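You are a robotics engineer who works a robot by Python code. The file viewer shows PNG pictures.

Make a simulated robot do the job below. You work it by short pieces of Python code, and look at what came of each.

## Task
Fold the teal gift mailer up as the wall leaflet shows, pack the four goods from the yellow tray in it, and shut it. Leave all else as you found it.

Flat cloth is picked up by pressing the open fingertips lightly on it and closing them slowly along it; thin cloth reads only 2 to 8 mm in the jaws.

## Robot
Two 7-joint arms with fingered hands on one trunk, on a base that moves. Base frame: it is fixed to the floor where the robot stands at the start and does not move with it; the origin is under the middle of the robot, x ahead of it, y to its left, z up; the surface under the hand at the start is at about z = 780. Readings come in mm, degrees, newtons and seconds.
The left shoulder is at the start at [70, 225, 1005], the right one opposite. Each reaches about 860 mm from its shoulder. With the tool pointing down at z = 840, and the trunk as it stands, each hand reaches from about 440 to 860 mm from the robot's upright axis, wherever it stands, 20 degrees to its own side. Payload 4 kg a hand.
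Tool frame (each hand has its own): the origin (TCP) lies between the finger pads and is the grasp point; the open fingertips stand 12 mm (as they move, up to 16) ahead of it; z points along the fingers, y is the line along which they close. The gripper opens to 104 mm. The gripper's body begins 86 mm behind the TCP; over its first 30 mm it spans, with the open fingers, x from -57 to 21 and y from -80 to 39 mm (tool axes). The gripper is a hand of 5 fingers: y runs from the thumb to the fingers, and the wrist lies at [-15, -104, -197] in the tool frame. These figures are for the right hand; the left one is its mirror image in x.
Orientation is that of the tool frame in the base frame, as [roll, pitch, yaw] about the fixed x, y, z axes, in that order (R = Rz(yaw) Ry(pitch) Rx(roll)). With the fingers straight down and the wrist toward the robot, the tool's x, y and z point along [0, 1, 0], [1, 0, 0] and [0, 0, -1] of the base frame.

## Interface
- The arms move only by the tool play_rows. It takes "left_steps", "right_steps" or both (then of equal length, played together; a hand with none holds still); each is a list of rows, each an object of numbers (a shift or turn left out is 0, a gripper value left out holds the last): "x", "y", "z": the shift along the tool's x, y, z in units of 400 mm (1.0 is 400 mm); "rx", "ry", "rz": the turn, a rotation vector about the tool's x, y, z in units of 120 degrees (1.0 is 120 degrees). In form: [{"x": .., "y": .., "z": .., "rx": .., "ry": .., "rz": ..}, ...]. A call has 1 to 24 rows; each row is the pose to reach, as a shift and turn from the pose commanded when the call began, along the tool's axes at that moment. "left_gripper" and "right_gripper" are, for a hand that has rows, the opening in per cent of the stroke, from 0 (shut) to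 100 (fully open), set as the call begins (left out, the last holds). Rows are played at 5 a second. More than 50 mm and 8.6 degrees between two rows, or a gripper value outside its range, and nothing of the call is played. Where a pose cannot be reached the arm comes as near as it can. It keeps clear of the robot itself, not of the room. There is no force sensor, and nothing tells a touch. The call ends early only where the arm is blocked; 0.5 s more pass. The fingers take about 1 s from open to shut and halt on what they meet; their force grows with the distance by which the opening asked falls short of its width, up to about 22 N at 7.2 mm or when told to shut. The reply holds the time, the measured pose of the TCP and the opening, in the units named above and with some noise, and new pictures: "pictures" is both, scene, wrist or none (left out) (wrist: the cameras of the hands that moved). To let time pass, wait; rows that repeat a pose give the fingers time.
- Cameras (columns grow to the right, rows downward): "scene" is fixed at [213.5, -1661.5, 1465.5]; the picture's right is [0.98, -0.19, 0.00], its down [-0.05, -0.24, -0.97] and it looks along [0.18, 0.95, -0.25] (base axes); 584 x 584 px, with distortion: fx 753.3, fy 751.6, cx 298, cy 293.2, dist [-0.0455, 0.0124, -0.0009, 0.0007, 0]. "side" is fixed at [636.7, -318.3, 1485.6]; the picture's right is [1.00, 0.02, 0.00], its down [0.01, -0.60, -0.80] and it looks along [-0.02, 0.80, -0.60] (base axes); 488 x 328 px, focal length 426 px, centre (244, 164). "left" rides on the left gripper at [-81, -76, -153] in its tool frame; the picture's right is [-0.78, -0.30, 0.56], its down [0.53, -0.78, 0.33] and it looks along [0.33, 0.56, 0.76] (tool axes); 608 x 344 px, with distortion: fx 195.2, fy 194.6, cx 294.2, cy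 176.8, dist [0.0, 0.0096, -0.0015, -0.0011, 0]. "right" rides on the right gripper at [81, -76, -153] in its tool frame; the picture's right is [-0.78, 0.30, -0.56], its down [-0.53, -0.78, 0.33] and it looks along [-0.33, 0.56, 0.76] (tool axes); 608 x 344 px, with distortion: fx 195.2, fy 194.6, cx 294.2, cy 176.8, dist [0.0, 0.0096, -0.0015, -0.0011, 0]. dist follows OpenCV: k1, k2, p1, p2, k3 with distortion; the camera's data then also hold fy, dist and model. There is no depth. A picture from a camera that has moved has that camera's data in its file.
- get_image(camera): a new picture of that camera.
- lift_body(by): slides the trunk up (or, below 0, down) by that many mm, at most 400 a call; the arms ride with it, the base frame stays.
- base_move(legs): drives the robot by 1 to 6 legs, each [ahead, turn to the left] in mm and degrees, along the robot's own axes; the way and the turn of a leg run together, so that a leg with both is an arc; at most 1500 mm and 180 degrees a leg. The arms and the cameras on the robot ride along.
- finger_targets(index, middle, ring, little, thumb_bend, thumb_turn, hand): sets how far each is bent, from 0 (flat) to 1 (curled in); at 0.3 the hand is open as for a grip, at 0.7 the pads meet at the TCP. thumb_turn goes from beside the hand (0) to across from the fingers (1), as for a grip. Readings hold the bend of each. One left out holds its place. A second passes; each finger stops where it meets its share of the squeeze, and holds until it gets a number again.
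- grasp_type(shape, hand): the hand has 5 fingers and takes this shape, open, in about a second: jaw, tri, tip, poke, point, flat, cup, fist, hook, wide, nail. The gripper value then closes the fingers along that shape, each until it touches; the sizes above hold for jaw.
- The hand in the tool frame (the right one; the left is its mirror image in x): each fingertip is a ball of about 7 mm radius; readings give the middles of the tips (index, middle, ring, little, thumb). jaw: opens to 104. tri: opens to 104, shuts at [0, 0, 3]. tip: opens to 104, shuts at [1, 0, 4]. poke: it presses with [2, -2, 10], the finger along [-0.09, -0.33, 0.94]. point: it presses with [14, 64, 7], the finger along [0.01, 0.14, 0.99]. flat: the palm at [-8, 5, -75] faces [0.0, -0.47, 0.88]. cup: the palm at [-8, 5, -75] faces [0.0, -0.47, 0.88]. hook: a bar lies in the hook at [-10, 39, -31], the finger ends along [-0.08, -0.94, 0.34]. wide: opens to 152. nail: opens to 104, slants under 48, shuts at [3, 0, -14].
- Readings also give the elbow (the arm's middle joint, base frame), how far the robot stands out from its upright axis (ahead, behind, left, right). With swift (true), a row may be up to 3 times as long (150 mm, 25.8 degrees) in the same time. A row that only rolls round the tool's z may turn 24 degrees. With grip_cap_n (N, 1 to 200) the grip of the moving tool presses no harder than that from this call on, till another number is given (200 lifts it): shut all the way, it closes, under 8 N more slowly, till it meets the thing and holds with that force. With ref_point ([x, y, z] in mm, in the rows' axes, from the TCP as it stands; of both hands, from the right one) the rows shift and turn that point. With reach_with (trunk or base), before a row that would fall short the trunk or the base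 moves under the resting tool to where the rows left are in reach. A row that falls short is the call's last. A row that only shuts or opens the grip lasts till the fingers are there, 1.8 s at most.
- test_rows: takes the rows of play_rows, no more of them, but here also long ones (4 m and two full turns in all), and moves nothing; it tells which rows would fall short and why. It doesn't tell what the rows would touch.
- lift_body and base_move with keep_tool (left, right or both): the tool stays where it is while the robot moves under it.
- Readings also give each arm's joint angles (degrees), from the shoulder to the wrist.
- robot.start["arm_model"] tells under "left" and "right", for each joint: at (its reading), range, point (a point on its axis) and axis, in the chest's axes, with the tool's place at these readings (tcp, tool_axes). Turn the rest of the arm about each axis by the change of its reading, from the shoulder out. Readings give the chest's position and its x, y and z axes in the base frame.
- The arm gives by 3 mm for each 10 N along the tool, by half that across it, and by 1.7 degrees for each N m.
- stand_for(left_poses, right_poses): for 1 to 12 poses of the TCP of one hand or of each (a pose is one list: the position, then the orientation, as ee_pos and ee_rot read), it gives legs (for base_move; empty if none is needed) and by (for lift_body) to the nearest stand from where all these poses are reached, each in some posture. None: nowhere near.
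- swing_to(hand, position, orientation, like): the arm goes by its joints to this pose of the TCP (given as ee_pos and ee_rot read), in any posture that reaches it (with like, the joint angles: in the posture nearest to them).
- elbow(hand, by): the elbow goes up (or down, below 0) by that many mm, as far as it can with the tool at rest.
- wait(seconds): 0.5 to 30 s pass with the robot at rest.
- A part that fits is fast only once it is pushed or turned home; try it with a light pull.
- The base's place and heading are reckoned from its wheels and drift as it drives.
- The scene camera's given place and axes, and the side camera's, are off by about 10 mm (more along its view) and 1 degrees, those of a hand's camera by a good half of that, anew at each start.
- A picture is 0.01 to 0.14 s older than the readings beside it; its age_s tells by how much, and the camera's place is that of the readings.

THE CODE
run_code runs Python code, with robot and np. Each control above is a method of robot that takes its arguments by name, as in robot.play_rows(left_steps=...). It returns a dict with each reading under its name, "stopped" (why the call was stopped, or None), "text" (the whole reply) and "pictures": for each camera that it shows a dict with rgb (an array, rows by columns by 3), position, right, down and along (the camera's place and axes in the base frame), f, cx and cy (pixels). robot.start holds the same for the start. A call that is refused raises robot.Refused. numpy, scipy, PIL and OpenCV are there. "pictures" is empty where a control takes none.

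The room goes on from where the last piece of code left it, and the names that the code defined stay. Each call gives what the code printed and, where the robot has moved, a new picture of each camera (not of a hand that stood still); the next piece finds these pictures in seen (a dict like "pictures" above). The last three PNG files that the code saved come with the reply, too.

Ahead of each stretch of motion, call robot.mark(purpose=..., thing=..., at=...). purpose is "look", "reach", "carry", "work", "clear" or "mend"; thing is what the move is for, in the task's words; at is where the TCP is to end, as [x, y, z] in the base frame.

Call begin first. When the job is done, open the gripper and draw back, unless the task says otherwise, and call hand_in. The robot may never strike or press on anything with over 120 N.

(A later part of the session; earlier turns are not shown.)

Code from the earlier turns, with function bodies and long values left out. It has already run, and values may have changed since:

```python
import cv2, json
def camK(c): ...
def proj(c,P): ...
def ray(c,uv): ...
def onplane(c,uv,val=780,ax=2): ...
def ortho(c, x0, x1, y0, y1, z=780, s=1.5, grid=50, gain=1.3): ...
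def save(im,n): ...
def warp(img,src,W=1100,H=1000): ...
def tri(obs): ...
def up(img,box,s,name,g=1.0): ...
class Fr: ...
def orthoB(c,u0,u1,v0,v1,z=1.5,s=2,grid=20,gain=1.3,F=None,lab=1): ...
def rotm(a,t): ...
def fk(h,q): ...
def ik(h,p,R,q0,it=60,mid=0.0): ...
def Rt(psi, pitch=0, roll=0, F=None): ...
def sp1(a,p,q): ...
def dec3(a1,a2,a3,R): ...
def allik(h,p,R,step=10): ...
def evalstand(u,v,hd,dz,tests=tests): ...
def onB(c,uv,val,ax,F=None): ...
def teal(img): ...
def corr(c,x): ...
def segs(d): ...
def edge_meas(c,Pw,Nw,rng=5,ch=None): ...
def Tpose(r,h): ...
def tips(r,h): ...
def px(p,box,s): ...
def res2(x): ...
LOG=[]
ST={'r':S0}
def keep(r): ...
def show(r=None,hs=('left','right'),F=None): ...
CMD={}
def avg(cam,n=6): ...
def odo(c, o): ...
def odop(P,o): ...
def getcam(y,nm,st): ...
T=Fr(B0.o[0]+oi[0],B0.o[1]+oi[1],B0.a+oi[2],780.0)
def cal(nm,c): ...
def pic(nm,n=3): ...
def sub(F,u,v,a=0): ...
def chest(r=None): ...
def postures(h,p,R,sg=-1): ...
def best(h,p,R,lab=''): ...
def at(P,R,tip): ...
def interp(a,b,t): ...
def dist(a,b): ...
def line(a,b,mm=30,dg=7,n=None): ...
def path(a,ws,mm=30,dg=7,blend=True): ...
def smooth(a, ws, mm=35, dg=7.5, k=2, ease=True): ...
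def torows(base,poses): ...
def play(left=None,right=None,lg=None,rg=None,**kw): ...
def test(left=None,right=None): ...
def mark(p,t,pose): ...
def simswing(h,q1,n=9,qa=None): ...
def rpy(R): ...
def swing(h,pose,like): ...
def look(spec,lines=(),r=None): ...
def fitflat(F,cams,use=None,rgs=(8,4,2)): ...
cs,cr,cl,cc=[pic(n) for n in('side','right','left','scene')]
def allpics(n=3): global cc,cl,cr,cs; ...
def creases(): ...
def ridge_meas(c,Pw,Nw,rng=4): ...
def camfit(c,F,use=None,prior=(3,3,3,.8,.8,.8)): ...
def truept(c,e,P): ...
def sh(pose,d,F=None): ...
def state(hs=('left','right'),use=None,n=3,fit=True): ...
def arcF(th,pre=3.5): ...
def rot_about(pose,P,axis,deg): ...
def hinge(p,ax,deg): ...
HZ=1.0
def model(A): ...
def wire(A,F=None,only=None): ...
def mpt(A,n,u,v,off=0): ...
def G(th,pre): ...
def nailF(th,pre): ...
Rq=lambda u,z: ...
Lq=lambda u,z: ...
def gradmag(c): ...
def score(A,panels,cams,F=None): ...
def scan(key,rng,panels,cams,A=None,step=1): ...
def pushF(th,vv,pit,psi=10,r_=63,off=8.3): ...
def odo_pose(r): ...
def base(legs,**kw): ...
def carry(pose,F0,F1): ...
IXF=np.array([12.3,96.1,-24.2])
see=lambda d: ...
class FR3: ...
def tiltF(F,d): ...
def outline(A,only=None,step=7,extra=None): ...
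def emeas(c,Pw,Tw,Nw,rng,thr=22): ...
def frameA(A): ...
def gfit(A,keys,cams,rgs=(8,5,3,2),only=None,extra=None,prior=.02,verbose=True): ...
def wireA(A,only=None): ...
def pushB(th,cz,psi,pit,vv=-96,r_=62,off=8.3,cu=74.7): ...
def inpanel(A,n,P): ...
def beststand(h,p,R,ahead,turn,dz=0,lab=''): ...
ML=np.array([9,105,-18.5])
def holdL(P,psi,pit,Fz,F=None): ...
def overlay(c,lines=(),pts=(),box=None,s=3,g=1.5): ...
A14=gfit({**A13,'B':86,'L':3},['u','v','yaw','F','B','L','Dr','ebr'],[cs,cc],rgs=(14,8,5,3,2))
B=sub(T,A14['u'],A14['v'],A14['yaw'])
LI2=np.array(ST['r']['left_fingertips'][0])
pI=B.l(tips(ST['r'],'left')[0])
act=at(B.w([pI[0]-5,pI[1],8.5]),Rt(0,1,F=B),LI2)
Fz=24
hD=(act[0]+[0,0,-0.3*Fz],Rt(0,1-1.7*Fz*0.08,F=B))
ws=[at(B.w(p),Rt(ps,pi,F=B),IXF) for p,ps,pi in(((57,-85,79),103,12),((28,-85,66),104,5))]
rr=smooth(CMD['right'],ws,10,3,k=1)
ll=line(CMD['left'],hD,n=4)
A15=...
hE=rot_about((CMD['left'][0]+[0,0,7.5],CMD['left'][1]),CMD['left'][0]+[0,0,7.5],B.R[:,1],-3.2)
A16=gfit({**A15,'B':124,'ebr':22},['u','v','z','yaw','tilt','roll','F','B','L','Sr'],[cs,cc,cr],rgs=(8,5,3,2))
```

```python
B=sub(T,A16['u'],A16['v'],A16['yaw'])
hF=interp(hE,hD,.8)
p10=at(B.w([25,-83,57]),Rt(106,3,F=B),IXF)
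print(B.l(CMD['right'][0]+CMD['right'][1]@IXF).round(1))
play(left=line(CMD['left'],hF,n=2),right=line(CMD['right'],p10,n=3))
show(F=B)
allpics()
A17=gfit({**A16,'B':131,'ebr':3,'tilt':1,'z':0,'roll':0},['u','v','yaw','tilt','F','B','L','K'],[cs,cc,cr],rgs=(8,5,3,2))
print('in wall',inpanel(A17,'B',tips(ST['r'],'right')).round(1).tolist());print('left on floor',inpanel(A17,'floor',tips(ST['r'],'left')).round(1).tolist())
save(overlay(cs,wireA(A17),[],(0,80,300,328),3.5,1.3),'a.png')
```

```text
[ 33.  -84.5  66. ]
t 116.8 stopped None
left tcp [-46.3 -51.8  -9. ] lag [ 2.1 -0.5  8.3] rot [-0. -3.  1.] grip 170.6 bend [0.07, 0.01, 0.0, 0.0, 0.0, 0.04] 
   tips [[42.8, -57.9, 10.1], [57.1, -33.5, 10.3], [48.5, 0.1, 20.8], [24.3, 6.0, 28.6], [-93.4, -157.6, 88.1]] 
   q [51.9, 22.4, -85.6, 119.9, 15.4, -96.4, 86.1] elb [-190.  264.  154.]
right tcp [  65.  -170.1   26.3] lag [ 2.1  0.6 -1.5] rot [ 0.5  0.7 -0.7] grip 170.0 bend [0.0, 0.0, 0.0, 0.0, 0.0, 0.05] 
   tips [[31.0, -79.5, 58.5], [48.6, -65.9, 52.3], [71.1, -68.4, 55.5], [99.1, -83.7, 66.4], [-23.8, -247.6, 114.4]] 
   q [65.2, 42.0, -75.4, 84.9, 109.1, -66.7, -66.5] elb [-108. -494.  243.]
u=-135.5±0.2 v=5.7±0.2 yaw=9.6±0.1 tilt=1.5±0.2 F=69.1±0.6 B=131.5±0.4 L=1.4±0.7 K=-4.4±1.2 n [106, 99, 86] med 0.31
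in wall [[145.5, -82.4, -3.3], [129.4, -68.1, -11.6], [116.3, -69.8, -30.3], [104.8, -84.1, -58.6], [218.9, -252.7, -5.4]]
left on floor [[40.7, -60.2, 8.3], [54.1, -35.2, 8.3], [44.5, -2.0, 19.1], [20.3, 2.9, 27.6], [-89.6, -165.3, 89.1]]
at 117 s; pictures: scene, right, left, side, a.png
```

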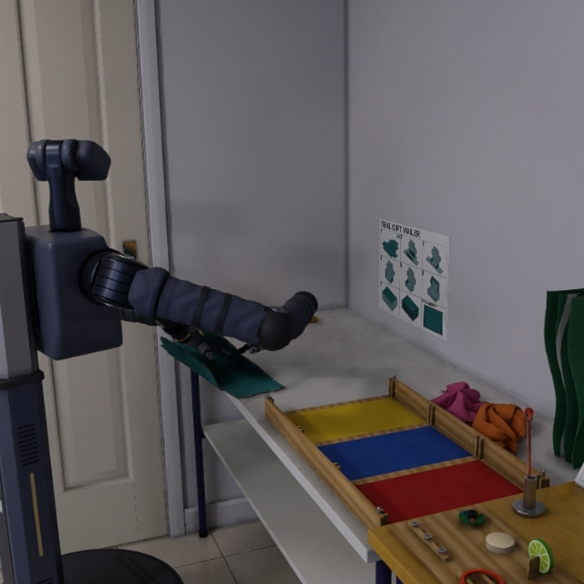

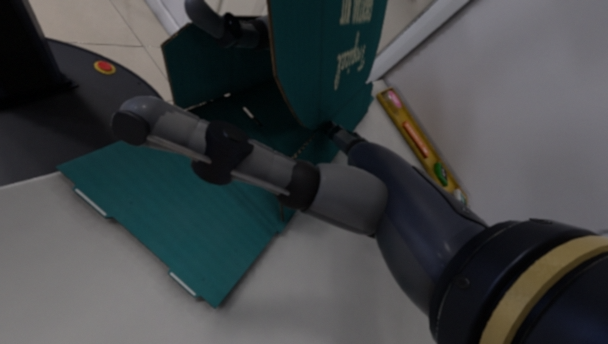

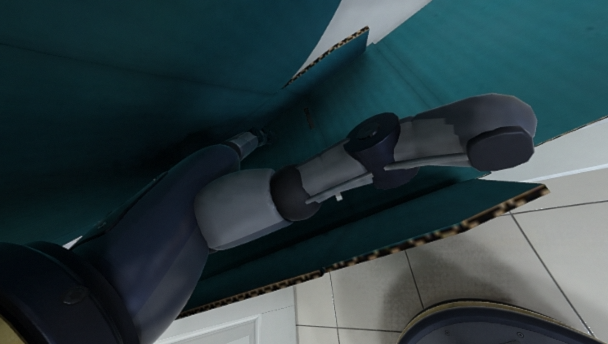

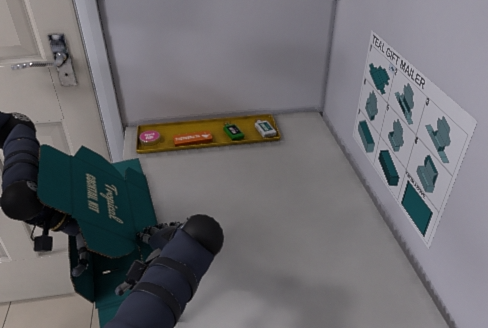

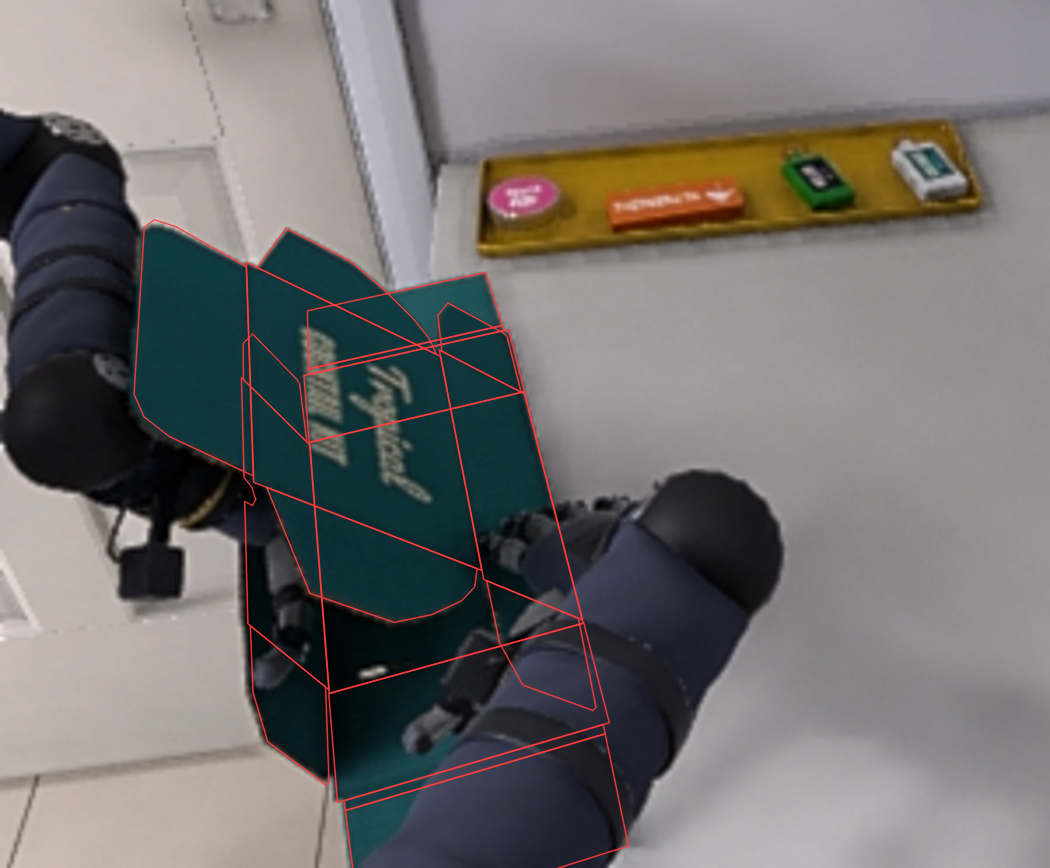

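```python
B=sub(T,A17['u'],A17['v'],A17['yaw'])
def earpt(n,wall,e,r_,d,off):
    sg=1 if n[2]=='l' else -1; t=1 if n[1]=='b' else -1
    return mpt({('B' if t>0 else 'F'):wall,n:e},n,t*(74.7+r_),sg*(110.3+d),-off)
e0=earpt('ebr',62,5,32,50,15); print(e0.round(1))
ws=[at(B.w(p),Rt(ps,pi,F=B),IXF) for p,ps,pi in(((62,-88,72),104,6),((100,-96,66),101,8),((116,-125,44),99,8),(e0+[0,0,2],98,8))]
rr=smooth(CMD['right'],ws,20,4,k=1)
hA=at(B.w([48,-30,20]),Rt(0,-3,F=B),ML); hB=at(B.w([47,8,18]),Rt(0,-7,F=B),ML); hC=holdL([46,12,9],0,-8,35)
ll=[CMD['left']]*3+smooth(CMD['left'],[hA,hB,hC],19,3.5,k=1)
print(len(rr),len(ll)); test(left=ll,right=rr)
mark('reach','right rear ear of the mailer',rr[-1])
play(left=ll,right=rr)
show(F=B)
allpics()
A18=gfit({**A17,'B':65,'ebr':12,'tilt':0,'L':0,'K':0},['u','v','yaw','F','B','L','ebr','efr','ebl','efl'],[cs,cc],rgs=(12,8,5,3,2))
print('in ear',inpanel(A18,'ebr',tips(ST['r'],'right')).round(1).tolist());print('left on floor',inpanel(A18,'floor',tips(ST['r'],'left')).round(1).tolist())
SHOWTIPS=True
look([('side',(0,30,330,328),3.1,1.2),('left',(100,0,560,260),2.5,1.4)],wireA(A18))
```

```text
[  99.1 -161.4   24.3]
9 10
every row is in reach
left fingertips at the last pose, as now bent (base frame): [[376.0, 368.0, 781.0], [382.0, 395.0, 778.0], [365.0, 427.0, 790.0], [343.0, 426.0, 802.0], [295.0, 238.0, 886.0]]
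right fingertips at the last pose, as now bent (base frame): [[496.0, 250.0, 805.0], [510.0, 267.0, 800.0], [533.0, 270.0, 803.0], [564.0, 260.0, 812.0], [482.0, 70.0, 849.0]]
t 120.1 stopped None
left tcp [-59.2   1.5   4.8] lag [ 1.4 -1.5 10. ] rot [-0.2 -4.4  0.6] grip 170.7 bend [0.06, 0.0, 0.0, 0.0, 0.0, 0.03] 
   tips [[31.0, -11.2, 7.1], [54.7, 14.5, 13.0], [44.2, 51.6, 18.4], [20.5, 54.9, 28.0], [-94.0, -101.9, 109.6]] 
   q [55.5, 34.0, -79.3, 123.1, 34.3, -89.9, 74.6] elb [-222.  313.  191.]
right tcp [ 124.2 -252.2  -11.5] lag [ 0.1 -1.6 -0.4] rot [-0.3  0.4 -0.1] grip 168.7 bend [0.0, 0.0, 0.0, 0.0, 0.0, 0.05] 
   tips [[99.4, -161.7, 25.7], [121.7, -148.8, 22.0], [143.7, -154.4, 24.6], [169.6, -174.0, 33.9], [26.7, -323.6, 72.5]] 
   q [59.7, 44.8, -70.2, 68.8, 116.0, -67.3, -80.2] elb [-112. -519.  226.]
u=-137.3±0.3 v=5.9±0.4 yaw=9.0±0.1 F=67.4±0.4 B=55.1±0.4 L=0.4±0.5 ebr=10.2±1.5 efr=-5.6±1.5 ebl=-1.0±0.5 efl=-1.2±0.7 n [174, 176] med 0.22
in ear [[111.0, -158.6, -16.9], [120.7, -142.1, -34.6], [135.4, -144.4, -51.8], [158.0, -160.6, -71.1], [109.0, -333.8, 37.7]]
left on floor [[32.8, -11.3, 7.1], [56.3, 14.7, 13.0], [45.3, 51.6, 18.4], [21.6, 54.7, 28.0], [-91.1, -103.4, 109.6]]
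at 120 s; pictures: scene, right, left, side, a.png, b.png
```

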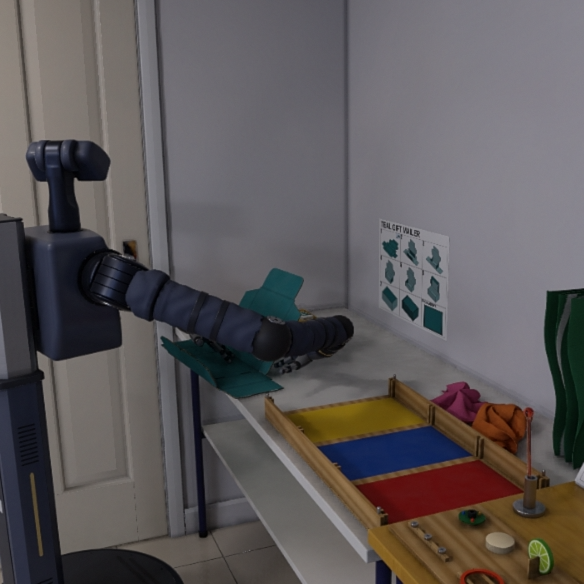

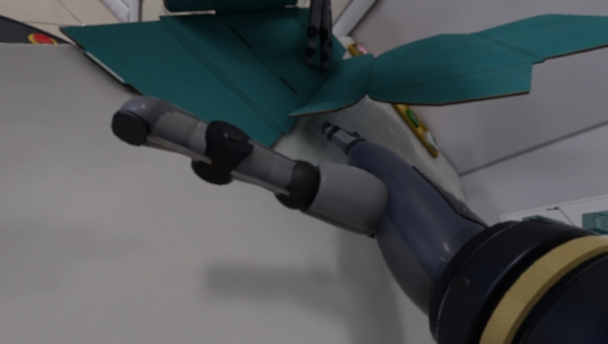

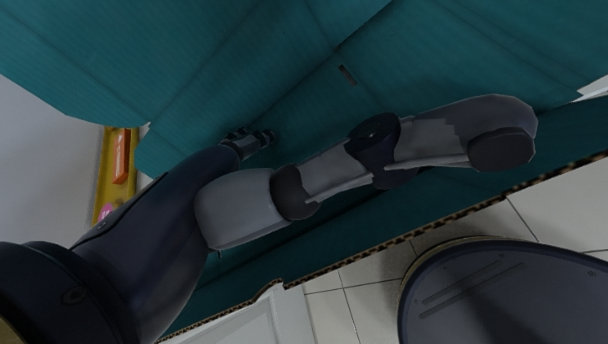

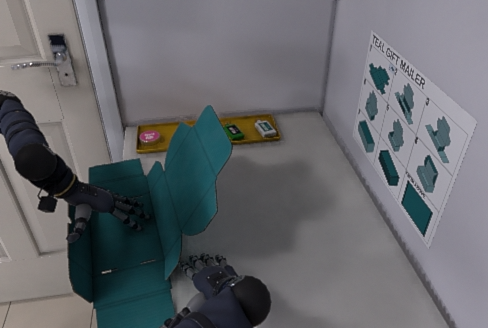

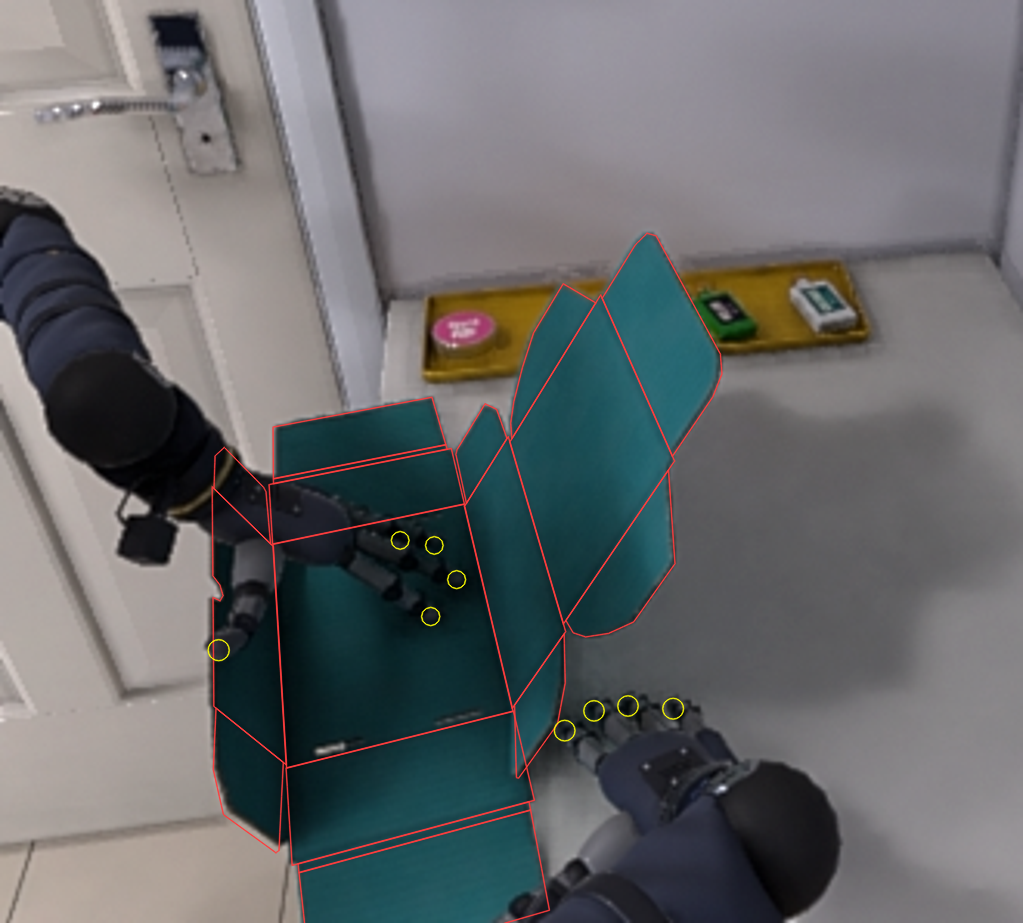

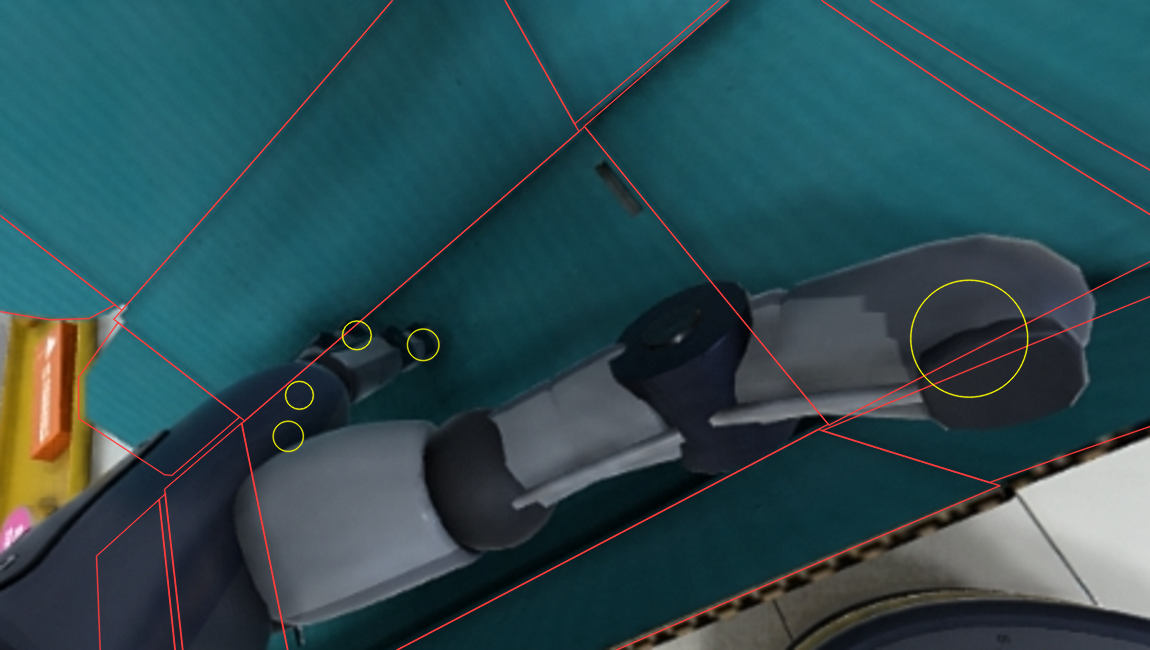

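```python
MCP=np.array([[10,22,-76],[-10,25,-75],[-29,22,-76],[-46,14,-80.]]); FL=[91.5,99.5,92.5,79.]
def arcpts(a,b,L,nrm,n=8):
    c=np.linalg.norm(b-a); t=(b-a)/c; nn=nrm-t*(nrm@t); nn/=np.linalg.norm(nn)
    hgt=np.sqrt(max(3*c*(L-c)/8,4)); s=np.linspace(0,1,n+1)
    return a+np.outer(s,b-a)+np.outer(4*hgt*s*(1-s),nn)
THB=np.array([8,-28,-98.])
def hand(h,tp,thumb=True):
    tp=np.array(tp,float); m=np.array([1,1,1.]) if h=='right' else np.array([-1,1,1.]); tp=tp*m
    P=[];R=[];N=[]
    for i,nm in enumerate('imrl'):
        t=tp[i]-MCP[i]; dors=np.array([0,t[2],-t[1]]); dors*=1
        q=arcpts(MCP[i],tp[i],FL[i],dors); P+=list(q); R+=list(np.linspace(11,7,len(q))); N+=[nm+str(k) for k in range(len(q))]
    for s in np.linspace(0,1,5):
        for x in(9,-8,-25,-43):
            c=np.array([x,12,-88.])*(1-s)+np.array([-15+(x+17)*.6,-50,-150.])*s; P.append(c);R.append(15+5*s);N.append('palm')
    if thumb:
        t=tp[4]-THB; out=np.array([t[0],t[1]-40,t[2]-30]); q=arcpts(THB,tp[4],118,np.array([t[0]*.3,-1.,-.3]) if abs(t[0])<30 else np.array([1,-1.,-.5]),10)
        P+=list(q);R+=[15,17,17,15,12,10,10,10,9,8,8];N+=['t'+str(k) for k in range(11)]
    P+=[[-15,-104,-197],[-15,-77,-173],[81,-76,-153],[88,-86,-168]];R+=[42,32,18,22];N+=['wrist','cuff','cam','cam']
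    return np.array(P,float)*m,np.array(R,float),N
def pdist(P,poly,M):
    Mi=np.linalg.inv(M); q=(np.c_[P,np.ones(len(P))]@Mi.T)[:,:3]; g=(np.c_[poly,np.ones(len(poly))]@Mi.T)[:,:2].astype(np.float32)
    d=np.array([max(0,-cv2.pointPolygonTest(g,(float(a),float(b)),True)) for a,b in q[:,:2]])
    return np.hypot(d,np.maximum(np.abs(q[:,2]-HZ)-1,0))
def clear(h,pose,tp,A,F=None,lim=6,thumb=True,skip=()):
    F=F or B; P,R,N=hand(h,tp,thumb); Pw=P@pose[1].T+pose[0]; Q=F.l(Pw); out=[]
    for n,(poly,M) in model(A).items():
        if n in skip: continue
        d=pdist(Q,poly,M)-R; i=d.argmin()
        if d[i]<lim: out.append(f'{n}:{N[i]} {d[i]:.0f}')
    Tq=T.l(Pw); d=np.where(Tq[:,0]>-157.5,Tq[:,2],np.hypot(Tq[:,0]+157.5,np.maximum(Tq[:,2],0)))-R; i=d.argmin()
    if d[i]<lim: out.append(f'table:{N[i]} {d[i]:.0f}')
    d=455-Tq[:,1]-R
    if d.min()<40: out.append(f'WALL {d.min():.0f}')
    return out
def drawhand(im,c,h,pose,tp,box,s):
    P,R,N=hand(h,tp); Pw=P@pose[1].T+pose[0]; q=(proj(c,Pw)-box[:2]+.5)*s-.5
    for a,p,r_ in zip(q,Pw,R):
        if np.isfinite(a).all() and np.abs(a).max()<4000: cv2.circle(im,(int(a[0]),int(a[1])),int(r_*c['f']/np.linalg.norm(p-c['position'])*s),(255,255,0),1,cv2.LINE_AA)
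    return im
r=ST['r']
bx=np.array([0,120,300,328]); im=overlay(cs,[],[],tuple(bx),4,1.6)
for h in('left','right'): im=drawhand(im,cs,h,Tpose(r,h),r[h+'_fingertips'],bx,4)
save(im,'a.png')
bx=np.array([0,0,608,344]); im=overlay(cr,[],[],tuple(bx),2,1.6); im=drawhand(im,cr,'left',Tpose(r,'left'),r['left_fingertips'],bx,2)
bx=np.array([0,0,608,344]); im=overlay(cl,[],[],tuple(bx),2,1.3); im=drawhand(im,cl,'left',Tpose(r,'left'),r['left_fingertips'],bx,2); save(im,'b.png')
bx=np.array([150,280,400,420]); im=overlay(cc,[],[],tuple(bx),5,1.6)
for h in('left','right'): im=drawhand(im,cc,h,Tpose(r,h),r[h+'_fingertips'],bx,5)
save(im,'c.png')
```

```text
at 120 s; pictures: a.png, b.png, c.png
```

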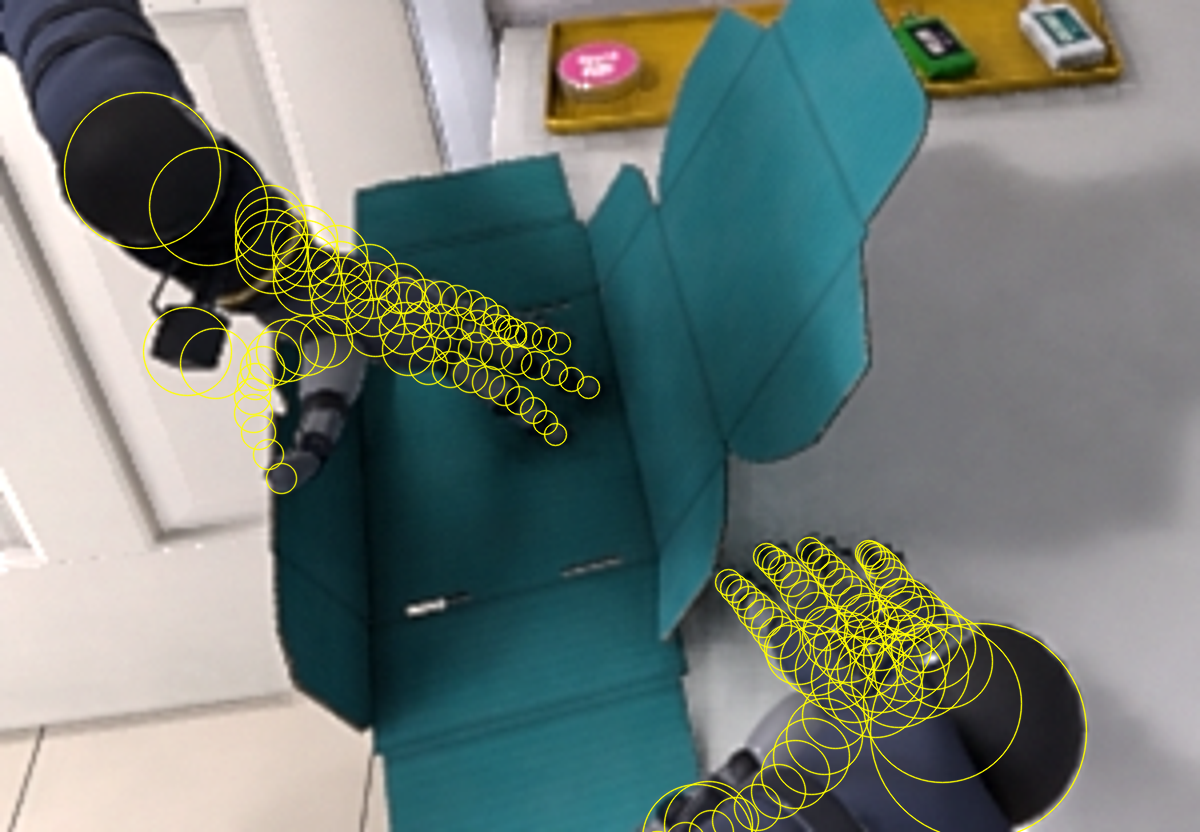

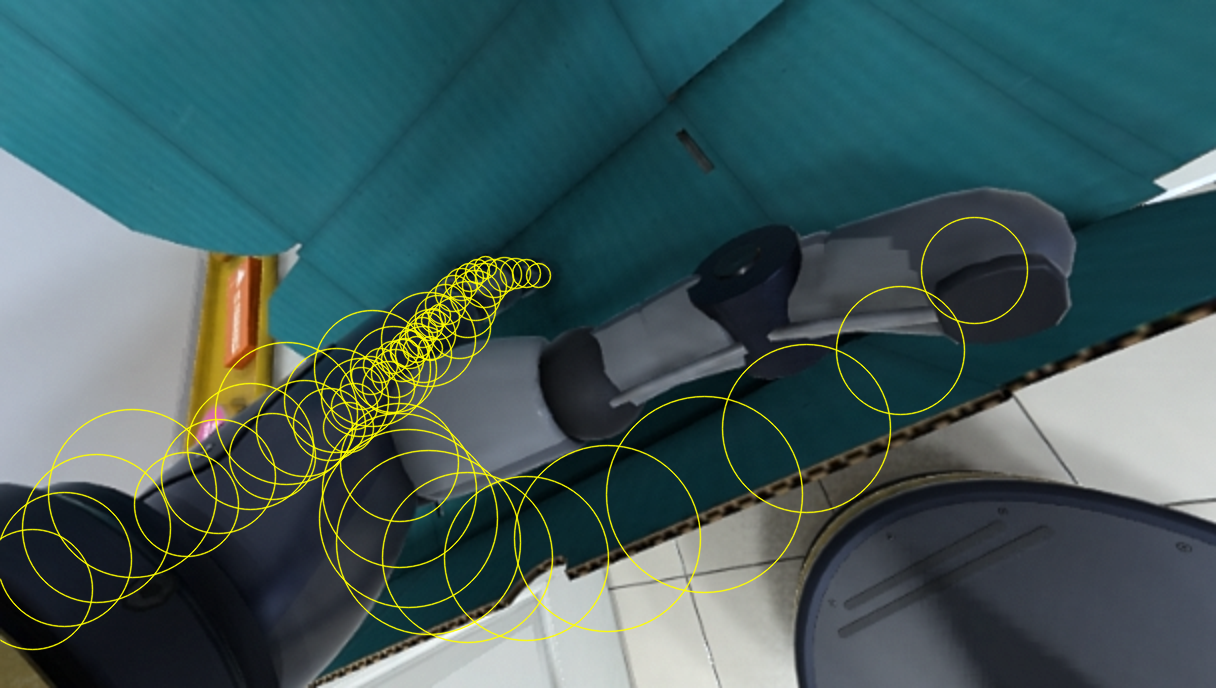

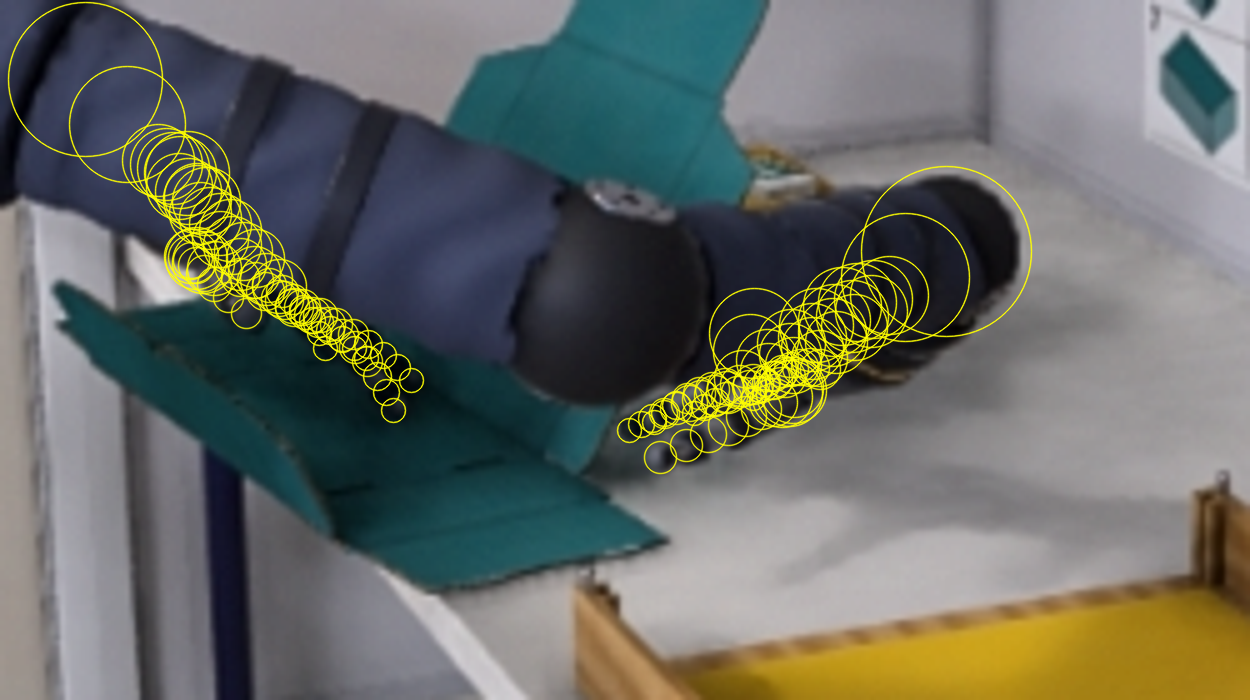

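```python
p,R=Tpose(r,'left')
for nm,a,b in(('base',(335,330),(405,420)),('mcp',(323,405),(580,385)),('ip',(312,445),(755,300)),('tip',(282,478),(974,270))):
    P_,e=tri([(cs,(a[0]/4,120+a[1]/4)),(cl,(b[0]/2,b[1]/2))]); print(nm,((P_-p)@R).round(1),e)
print(r['left_fingertips'],r['right_fingertips'])
S=set()
for L_ in LOG:
    for h in('left','right'):
        if h+'_bend' in L_:
            b=L_[h+'_bend']; t=np.array(L_[h+'_fingertips'][4])*([1,1,1] if h=='right' else [-1,1,1]); k=(round(b[4]*20)/20,round(b[5]*20)/20)
            if k not in S: S.add(k); print(h,b[4],b[5],t)
```

```text
base [ -12.8  -22.4 -103.7] [array([0.4, 1.6]), array([-8.8,  2.1])]
mcp [-51.4 -31.9 -91.2] [array([-0.3,  0.5]), array([-2.9, -0.9])]
ip [-84.5 -38.8 -96.1] [array([-0.7,  0.6]), array([-5.2, -2.9])]
tip [-103.6  -51.8  -96.6] [array([-0.1,  0.1]), array([-1.2, -0.7])]
[[-13.7, 88.5, -16.8], [11.8, 111.2, -26.6], [48.9, 100.3, -30.4], [52.5, 75.4, -36.0], [-103.4, -52.3, -97.3]] [[12.4, 97.2, -24.1], [-11.5, 106.3, -19.3], [-32.5, 98.2, -23.2], [-55.4, 76.7, -35.7], [106.9, -45.5, -90.3]]
left 0.3 0.97 [  0.4 -59.2   2.6]
right 0.33 0.97 [ -0.3 -59.4   2.5]
left 0.51 1.0 [  0.1 -31.    2.9]
right 0.38 1.0 [ -0.5 -29.7 -10.2]
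right 0.43 1.0 [  1.2 -27.4 -14.8]
left 0.0 1.0 [ -0.8 -84.1 -15.2]
left 0.37 0.98 [  0.7 -51.7   2.5]
left 0.69 1.0 [-0.6 -9.7  2.8]
right 0.34 0.25 [ 47.8  51.4 -46.5]
right 0.71 0.0 [ 41.   55.9 -47.1]
right 0.33 0.07 [100.4   2.8 -65.5]
right 0.0 0.05 [106.9 -45.5 -90.3]
left 0.0 0.8 [ 25.8 -84.  -14.2]
left 0.0 0.41 [ 78.7 -75.1 -48.1]
left 0.0 0.1 [100.9 -56.9 -87.3]
at 120 s; pictures: none, as the robot has not moved
```

```python
THB=np.array([11,-22,-103.])
def hand(h,tp,thumb=True):
    tp=np.array(tp,float); m=np.array([1,1,1.]) if h=='right' else np.array([-1,1,1.]); tp=tp*m
    P=[];R=[];N=[]
    for i,nm in enumerate('imrl'):
        t=tp[i]-MCP[i]; dors=np.array([0,t[2],-t[1]])
        q=arcpts(MCP[i],tp[i],FL[i],dors); P+=list(q); R+=list(np.linspace(11,7,len(q))); N+=[nm+str(k) for k in range(len(q))]
    for s in np.linspace(0,1,5):
        for x in(9,-8,-25,-43):
            c=np.array([x,14,-89.])*(1-s)+np.array([-15+(x+17)*.6,-50,-150.])*s; P.append(c);R.append(15+5*s);N.append('palm')
    if thumb:
        t=tp[4]-THB; c=np.linalg.norm(t); opp=abs(tp[4][0])<30
        q=arcpts(THB,tp[4],max(c+.3,118 if opp else 0),np.array([0,-1.,0]) if opp else np.array([1,-.3,-.2]),10)
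        P+=list(q);R+=[15,17,17,14,11,9,9,10,8,8,8];N+=['t'+str(k) for k in range(11)]
    P+=[[-15,-104,-197],[-15,-77,-173],[81,-76,-153],[88,-86,-168]];R+=[40,34,18,22];N+=['wrist','cuff','cam','cam']
    return np.array(P,float)*m,np.array(R,float),N
B=sub(T,A18['u'],A18['v'],A18['yaw'])
FT_R=np.array([[12.4,96.5,-24.2],[-11,106.2,-19.2],[-32.5,97.8,-24],[-55.4,76.7,-35.7],[106.9,-45.5,-90.3]])
FT_L=FT_R*[-1,1,1]
def earpose(h,n,wall,e,r_,d,psi,pit,fi,off=8.2,roll=0):
    tp=FT_R if h=='right' else FT_L
    tip=tp[fi] if isinstance(fi,int) else tp[0]*(1-fi)+tp[1]*fi
    return at(B.w(earpt(n,wall,e,r_,d,off)+[0,0,1.5]),Rt(psi,pit,roll,F=B),tip)
EB=[(60,15,32,50,98,8,0),(62,35,32,52,100,6,0),(63,55,30,46,100,4,1),(63,75,30,47,98,2,1),(62,95,30,48,88,0,1),(62,115,30,48,72,0,1),(62,132,30,48,58,0,1)]
EBp=[earpose('right','ebr',*e) for e in EB]
for e,p in zip(EB,EBp):
    print(e,B.l(p[0]+p[1]@FT_R[1]).round(),clear('right',p,FT_R,{**A18,'B':e[0],'ebr':e[1]},lim=8))
test(right=path(CMD['right'],EBp,15,5))
```

```text
(60, 15, 32, 50, 98, 8, 0) [ 108. -147.   29.] ['ebr:i7 -1']
(62, 35, 32, 52, 100, 6, 0) [  91. -144.   38.] ['ebr:i8 -0']
(63, 55, 30, 46, 100, 4, 1) [  59. -143.   44.] ['ebr:i8 -0']
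(63, 75, 30, 47, 98, 2, 1) [  50. -130.   49.] ['ebr:m8 0']
(62, 95, 30, 48, 88, 0, 1) [  46. -114.   52.] ['ebr:m8 0']
(62, 115, 30, 48, 72, 0, 1) [ 47. -97.  51.] ['ebr:m8 0']
(62, 132, 30, 48, 58, 0, 1) [ 52. -84.  48.] ['ebr:m8 1']
every row is in reach
right fingertips at the last pose, as now bent (base frame): [[397.0, 298.0, 830.0], [421.0, 302.0, 826.0], [441.0, 289.0, 830.0], [458.0, 263.0, 842.0], [274.0, 179.0, 897.0]]
at 120 s; pictures: scene, side
```

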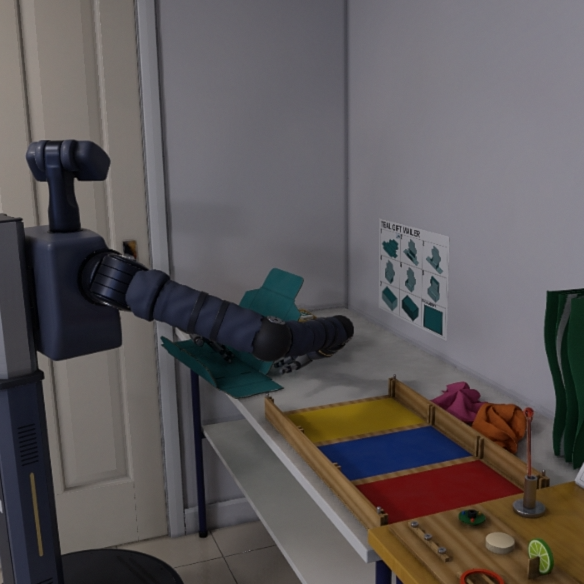

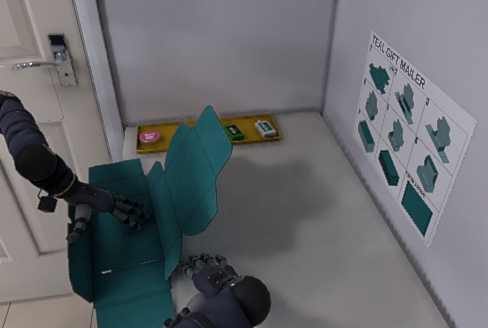

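```python
rr=smooth(CMD['right'],EBp,17,6.5,k=1); print(len(rr))
mark('work','right rear ear of the mailer',rr[-1])
play(right=rr)
show(F=B)
allpics()
A19=gfit({**A18,'B':55,'ebr':125},['u','v','yaw','F','B','L'],[cs,cc],rgs=(12,8,5,3,2),only=['F','K','efl','efr','ebl','Sl','Sr','Il','Ir','Dl','Dr'])
SHOWTIPS=False
look([('side',(60,150,260,310),5.5,1.7),('left',(150,0,450,200),3.6,1.6),('right',(200,40,450,200),4.4,2)],wireA(A19))
```

```text
13
t 123.2 stopped None
left tcp [-57.2   0.6   4.7] lag [ 1.7 -1.2  9.9] rot [-0.1 -4.3  0.6] grip 170.4 bend [0.05, 0.0, 0.0, 0.0, 0.0, 0.04] 
   tips [[34.9, -11.3, 6.7], [53.1, 14.3, 9.2], [45.6, 51.8, 18.1], [21.9, 54.9, 27.7], [-90.6, -102.3, 110.6]] 
   q [55.5, 33.9, -79.3, 122.9, 34.4, -89.9, 74.6] elb [-224.  310.  191.]
right tcp [ -12.1 -168.6   27.5] lag [ 1.1 -0.1 -1.6] rot [-0.1 -0.2 -0.5] grip 168.6 bend [0.0, 0.0, 0.0, 0.0, 0.0, 0.05] 
   tips [[29.7, -81.9, 51.7], [54.2, -85.7, 47.4], [68.0, -103.2, 50.8], [75.7, -133.6, 63.4], [-127.0, -149.5, 117.4]] 
   q [59.2, 54.6, -79.4, 124.6, 51.8, -53.9, 26.1] elb [-135. -567.  244.]
u=-136.9±0.2 v=6.3±0.4 yaw=9.1±0.1 F=67.3±0.4 B=50.4±0.4 L=0.2±0.5 n [181, 181] med 0.22
at 123 s; pictures: scene, right, side, a.png, b.png, c.png
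```

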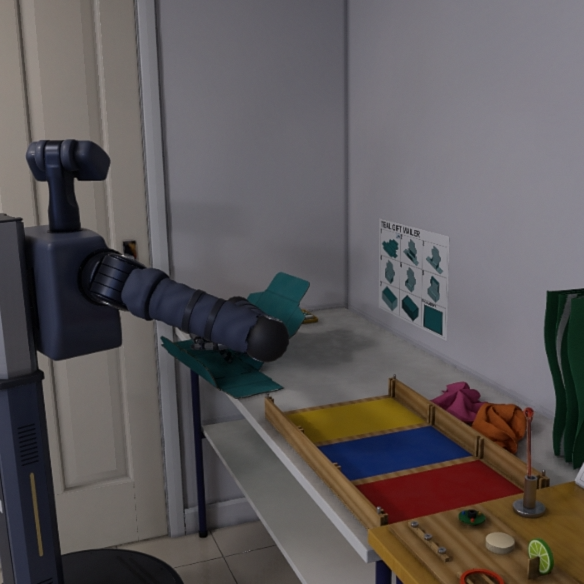

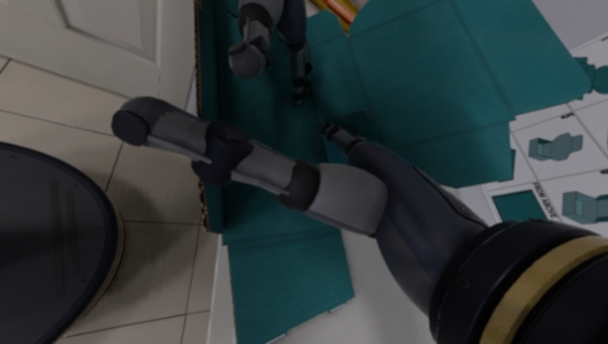

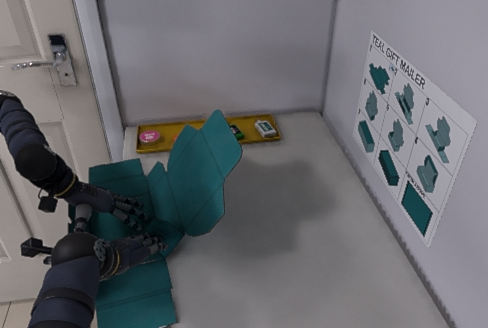

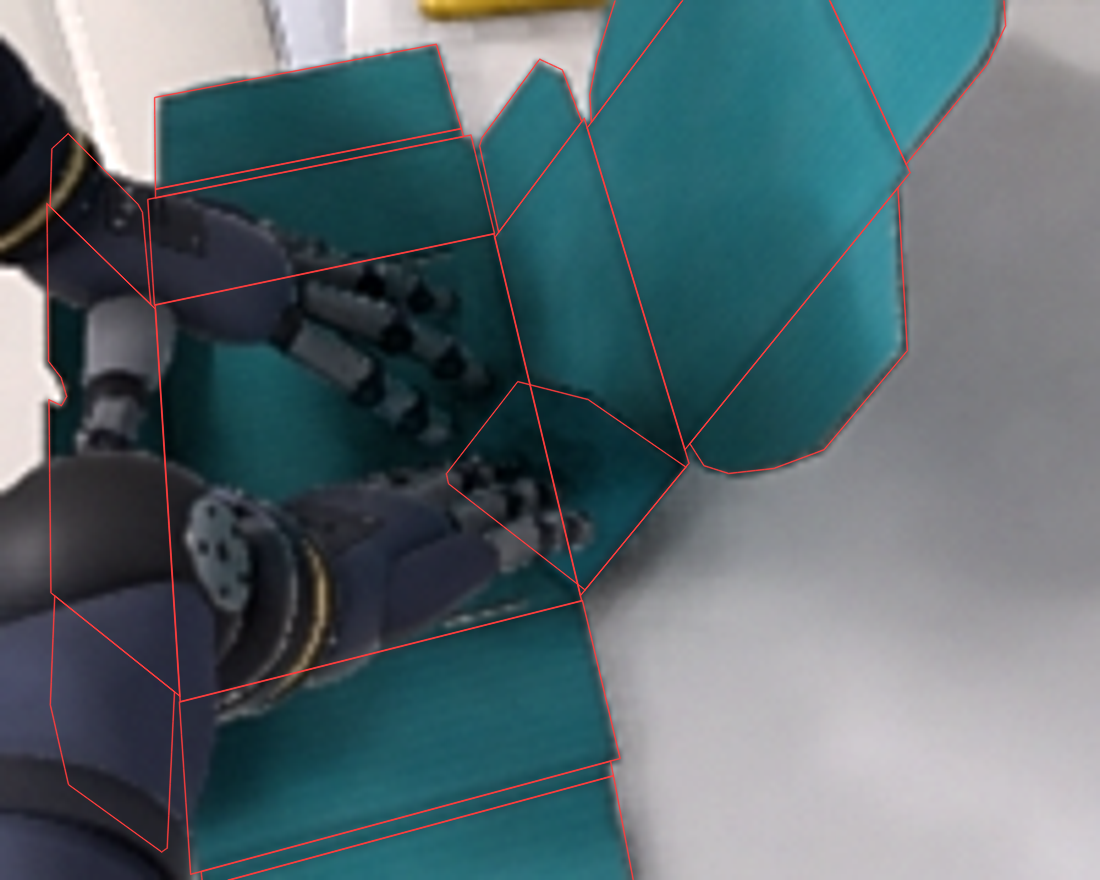

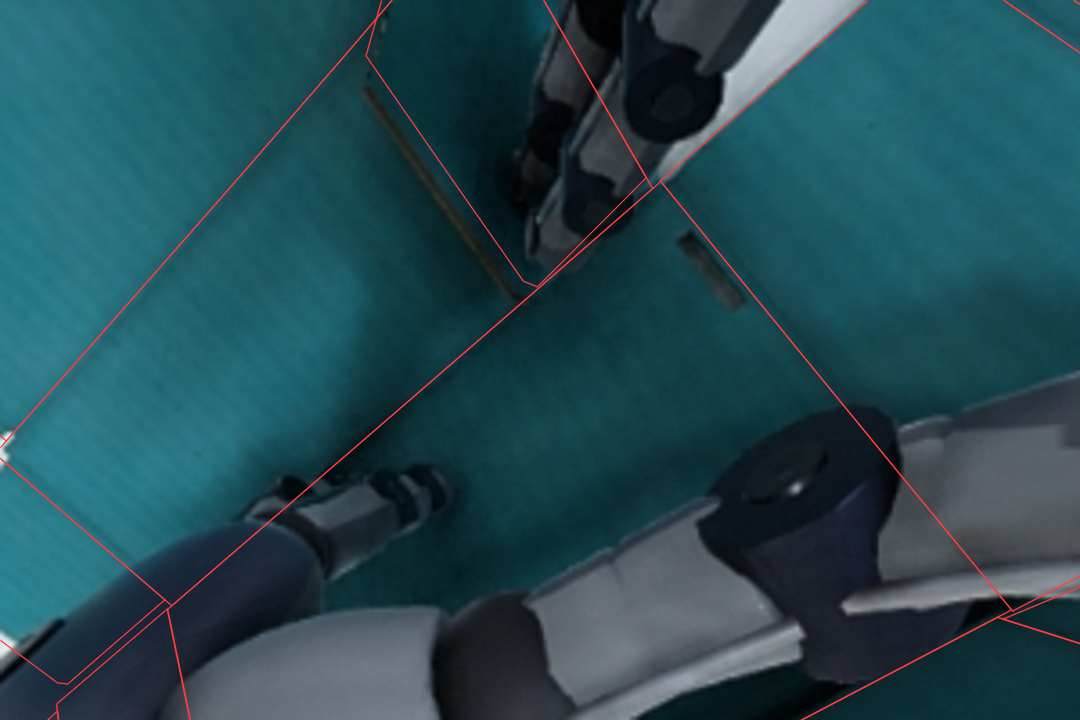

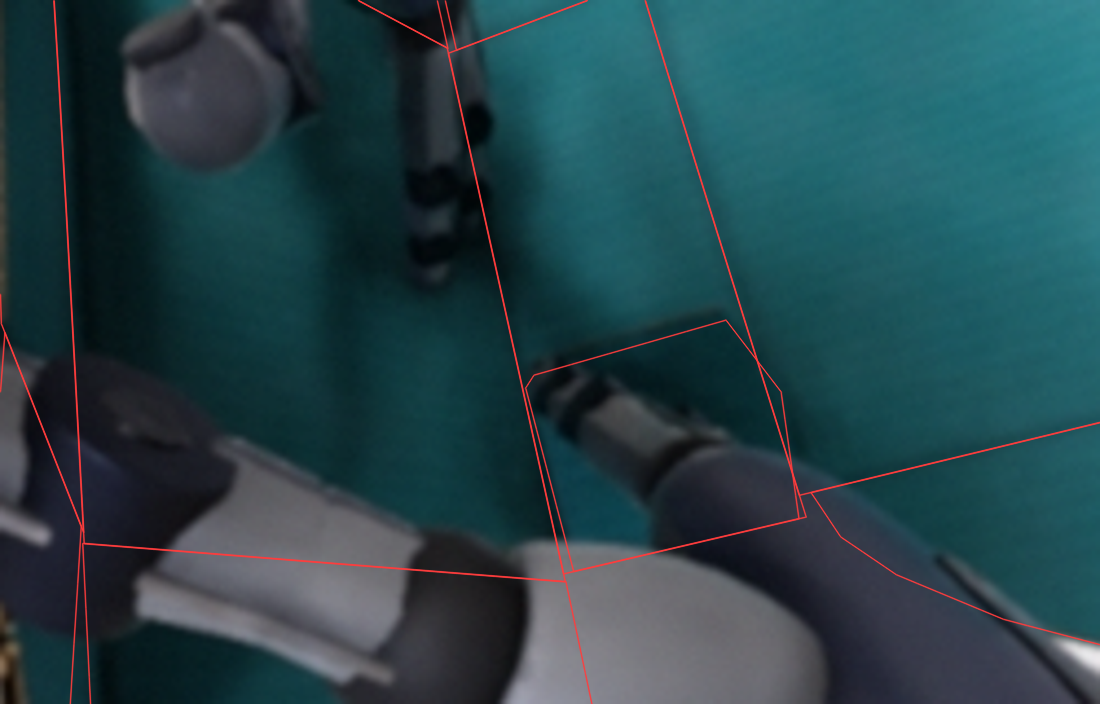

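```python
EF=[(67,-3,34,50,85,10,3,13),(72,22,34,55,85,10,3,7.5),(74,45,32,42,85,8,2,8),(73,66,30,38,87,6,1,8),(70,90,30,46,92,4,1,8),(67,112,30,47,100,3,1,8),(64,133,30,47,111,3,1,8)]
EFp=[earpose('right','efr',*e[:7],off=e[7]) for e in EF]
Aq={**A19,'B':55,'ebr':64}
for e,p in zip(EF,EFp):
    print(e,B.l(p[0]+p[1]@FT_R[1]).round(),clear('right',p,FT_R,{**Aq,'F':e[0],'efr':e[1]},lim=8))
tr=[at(B.w(p),Rt(ps,pi,F=B),FT_R[1]) for p,ps,pi in(((45,-125,50),66,2),((20,-175,52),76,5),((-60,-200,48),84,9),((-140,-197,36),86,10),((-147,-165,28),85,10))]
rr0=smooth(CMD['right'],tr+[EFp[0]],30,7,k=1)
for p in rr0: print(B.l(p[0]+p[1]@FT_R[1]).round(),clear('right',p,FT_R,{**Aq,'F':67,'efr':-3},lim=8))
test(right=rr0+path(EFp[0],EFp[1:],20,6))
```

```text
(67, -3, 34, 50, 85, 10, 3, 13) [-144. -124.   17.] ['efr:l5 0']
(72, 22, 34, 55, 85, 10, 3, 7.5) [-114. -128.   28.] ['efr:l8 -1']
(74, 45, 32, 42, 85, 8, 2, 8) [ -81. -135.   36.] ['efr:r8 -0']
(73, 66, 30, 38, 87, 6, 1, 8) [ -53. -133.   40.] ['efr:m8 -0']
(70, 90, 30, 46, 92, 4, 1, 8) [ -42. -118.   46.] ['efr:m8 -0']
(67, 112, 30, 47, 100, 3, 1, 8) [ -44. -100.   48.] ['efr:m8 0']
(64, 133, 30, 47, 111, 3, 1, 8) [-52. -84.  47.] ['efr:m8 0']
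[ 50. -97.  49.] ['ebr:r5 -7']
[  45. -122.   50.] ['ebr:m6 -2']
[  34. -147.   51.] ['ebr:m8 -2']
[  17. -172.   52.] []
[ -14. -185.   50.] []
[ -47. -195.   49.] []
[ -78. -199.   45.] []
[-108. -198.   41.] []
[-136. -191.   35.] []
[-145. -166.   28.] []
[-145. -138.   20.] ['efr:l7 1']
[-144. -124.   17.] ['efr:l5 0']
every row is in reach
right fingertips at the last pose, as now bent (base frame): [[312.0, 244.0, 828.0], [323.0, 267.0, 824.0], [345.0, 275.0, 828.0], [376.0, 272.0, 839.0], [335.0, 72.0, 888.0]]
at 123 s; pictures: scene, side
```

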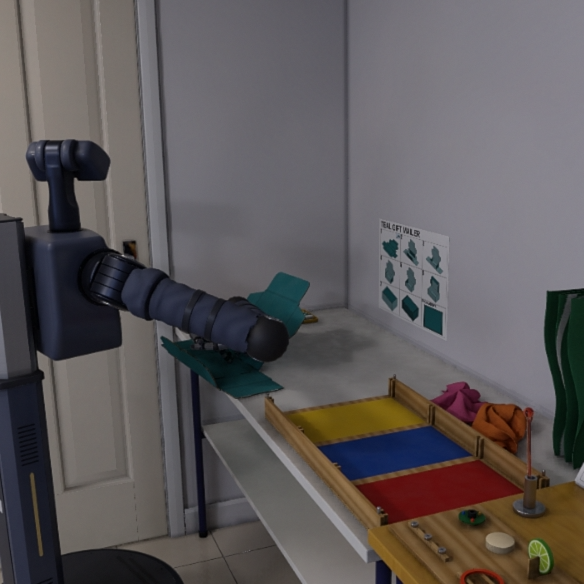

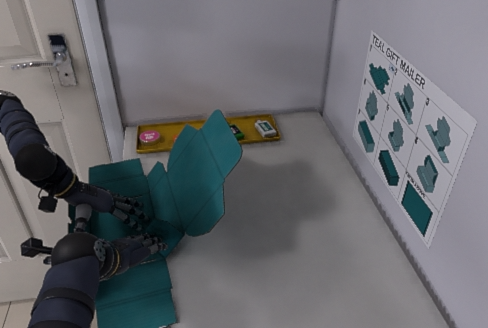

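```python
tr=[at(B.w(p),Rt(ps,pi,F=B),FT_R[1]) for p,ps,pi in(((45,-125,50),66,2),((20,-175,52),76,5),((-60,-202,48),84,9),((-148,-200,36),86,10),((-156,-165,28),85,10),((-151,-126,18),85,10))]
rr0=smooth(CMD['right'],tr,32,7,k=1)
mark('reach','right front ear of the mailer',rr0[-1])
play(right=rr0)
show(F=B)
allpics()
A20=gfit({**A19,'B':55,'ebr':64,'efr':-3},['u','v','yaw','F','B','L','efr','ebr'],[cs,cc],rgs=(12,8,5,3,2))
look([('side',(30,130,260,328),4.6,1.7),('left',(150,0,450,200),3.6,1.6),('right',(150,0,550,230),3,2)],wireA(A20))
```

```text
t 126.1 stopped None
left tcp [-57.2   0.7   4.5] lag [ 1.7 -1.2  9.7] rot [-0.1 -4.3  0.6] grip 170.7 bend [0.05, 0.0, 0.0, 0.0, 0.0, 0.04] 
   tips [[35.0, -11.2, 6.5], [53.1, 14.4, 9.0], [45.7, 51.9, 17.9], [22.0, 55.0, 27.5], [-90.6, -102.2, 110.4]] 
   q [55.5, 34.0, -79.2, 123.0, 34.5, -90.0, 74.6] elb [-224.  310.  191.]
right tcp [-170.6 -223.6  -22.3] lag [ 0.2  2.3 -3. ] rot [-0.5  0.  -0.2] grip 168.6 bend [0.0, 0.0, 0.0, 0.0, 0.0, 0.05] 
   tips [[-173.6, -132.6, 17.3], [-150.1, -124.3, 14.7], [-129.8, -133.9, 16.8], [-109.1, -159.1, 25.6], [-282.4, -273.5, 59.3]] 
   q [43.3, 75.9, -89.4, 137.7, 57.7, -24.2, -13.2] elb [-238. -638.  275.]
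u=-137.1±0.2 v=6.1±0.4 yaw=9.0±0.1 F=66.8±0.5 B=50.0±0.4 L=0.4±0.5 efr=-3.1±1.2 ebr=64.3±0.5 n [201, 180] med 0.22
at 126 s; pictures: scene, right, side, a.png, b.png, c.png
```

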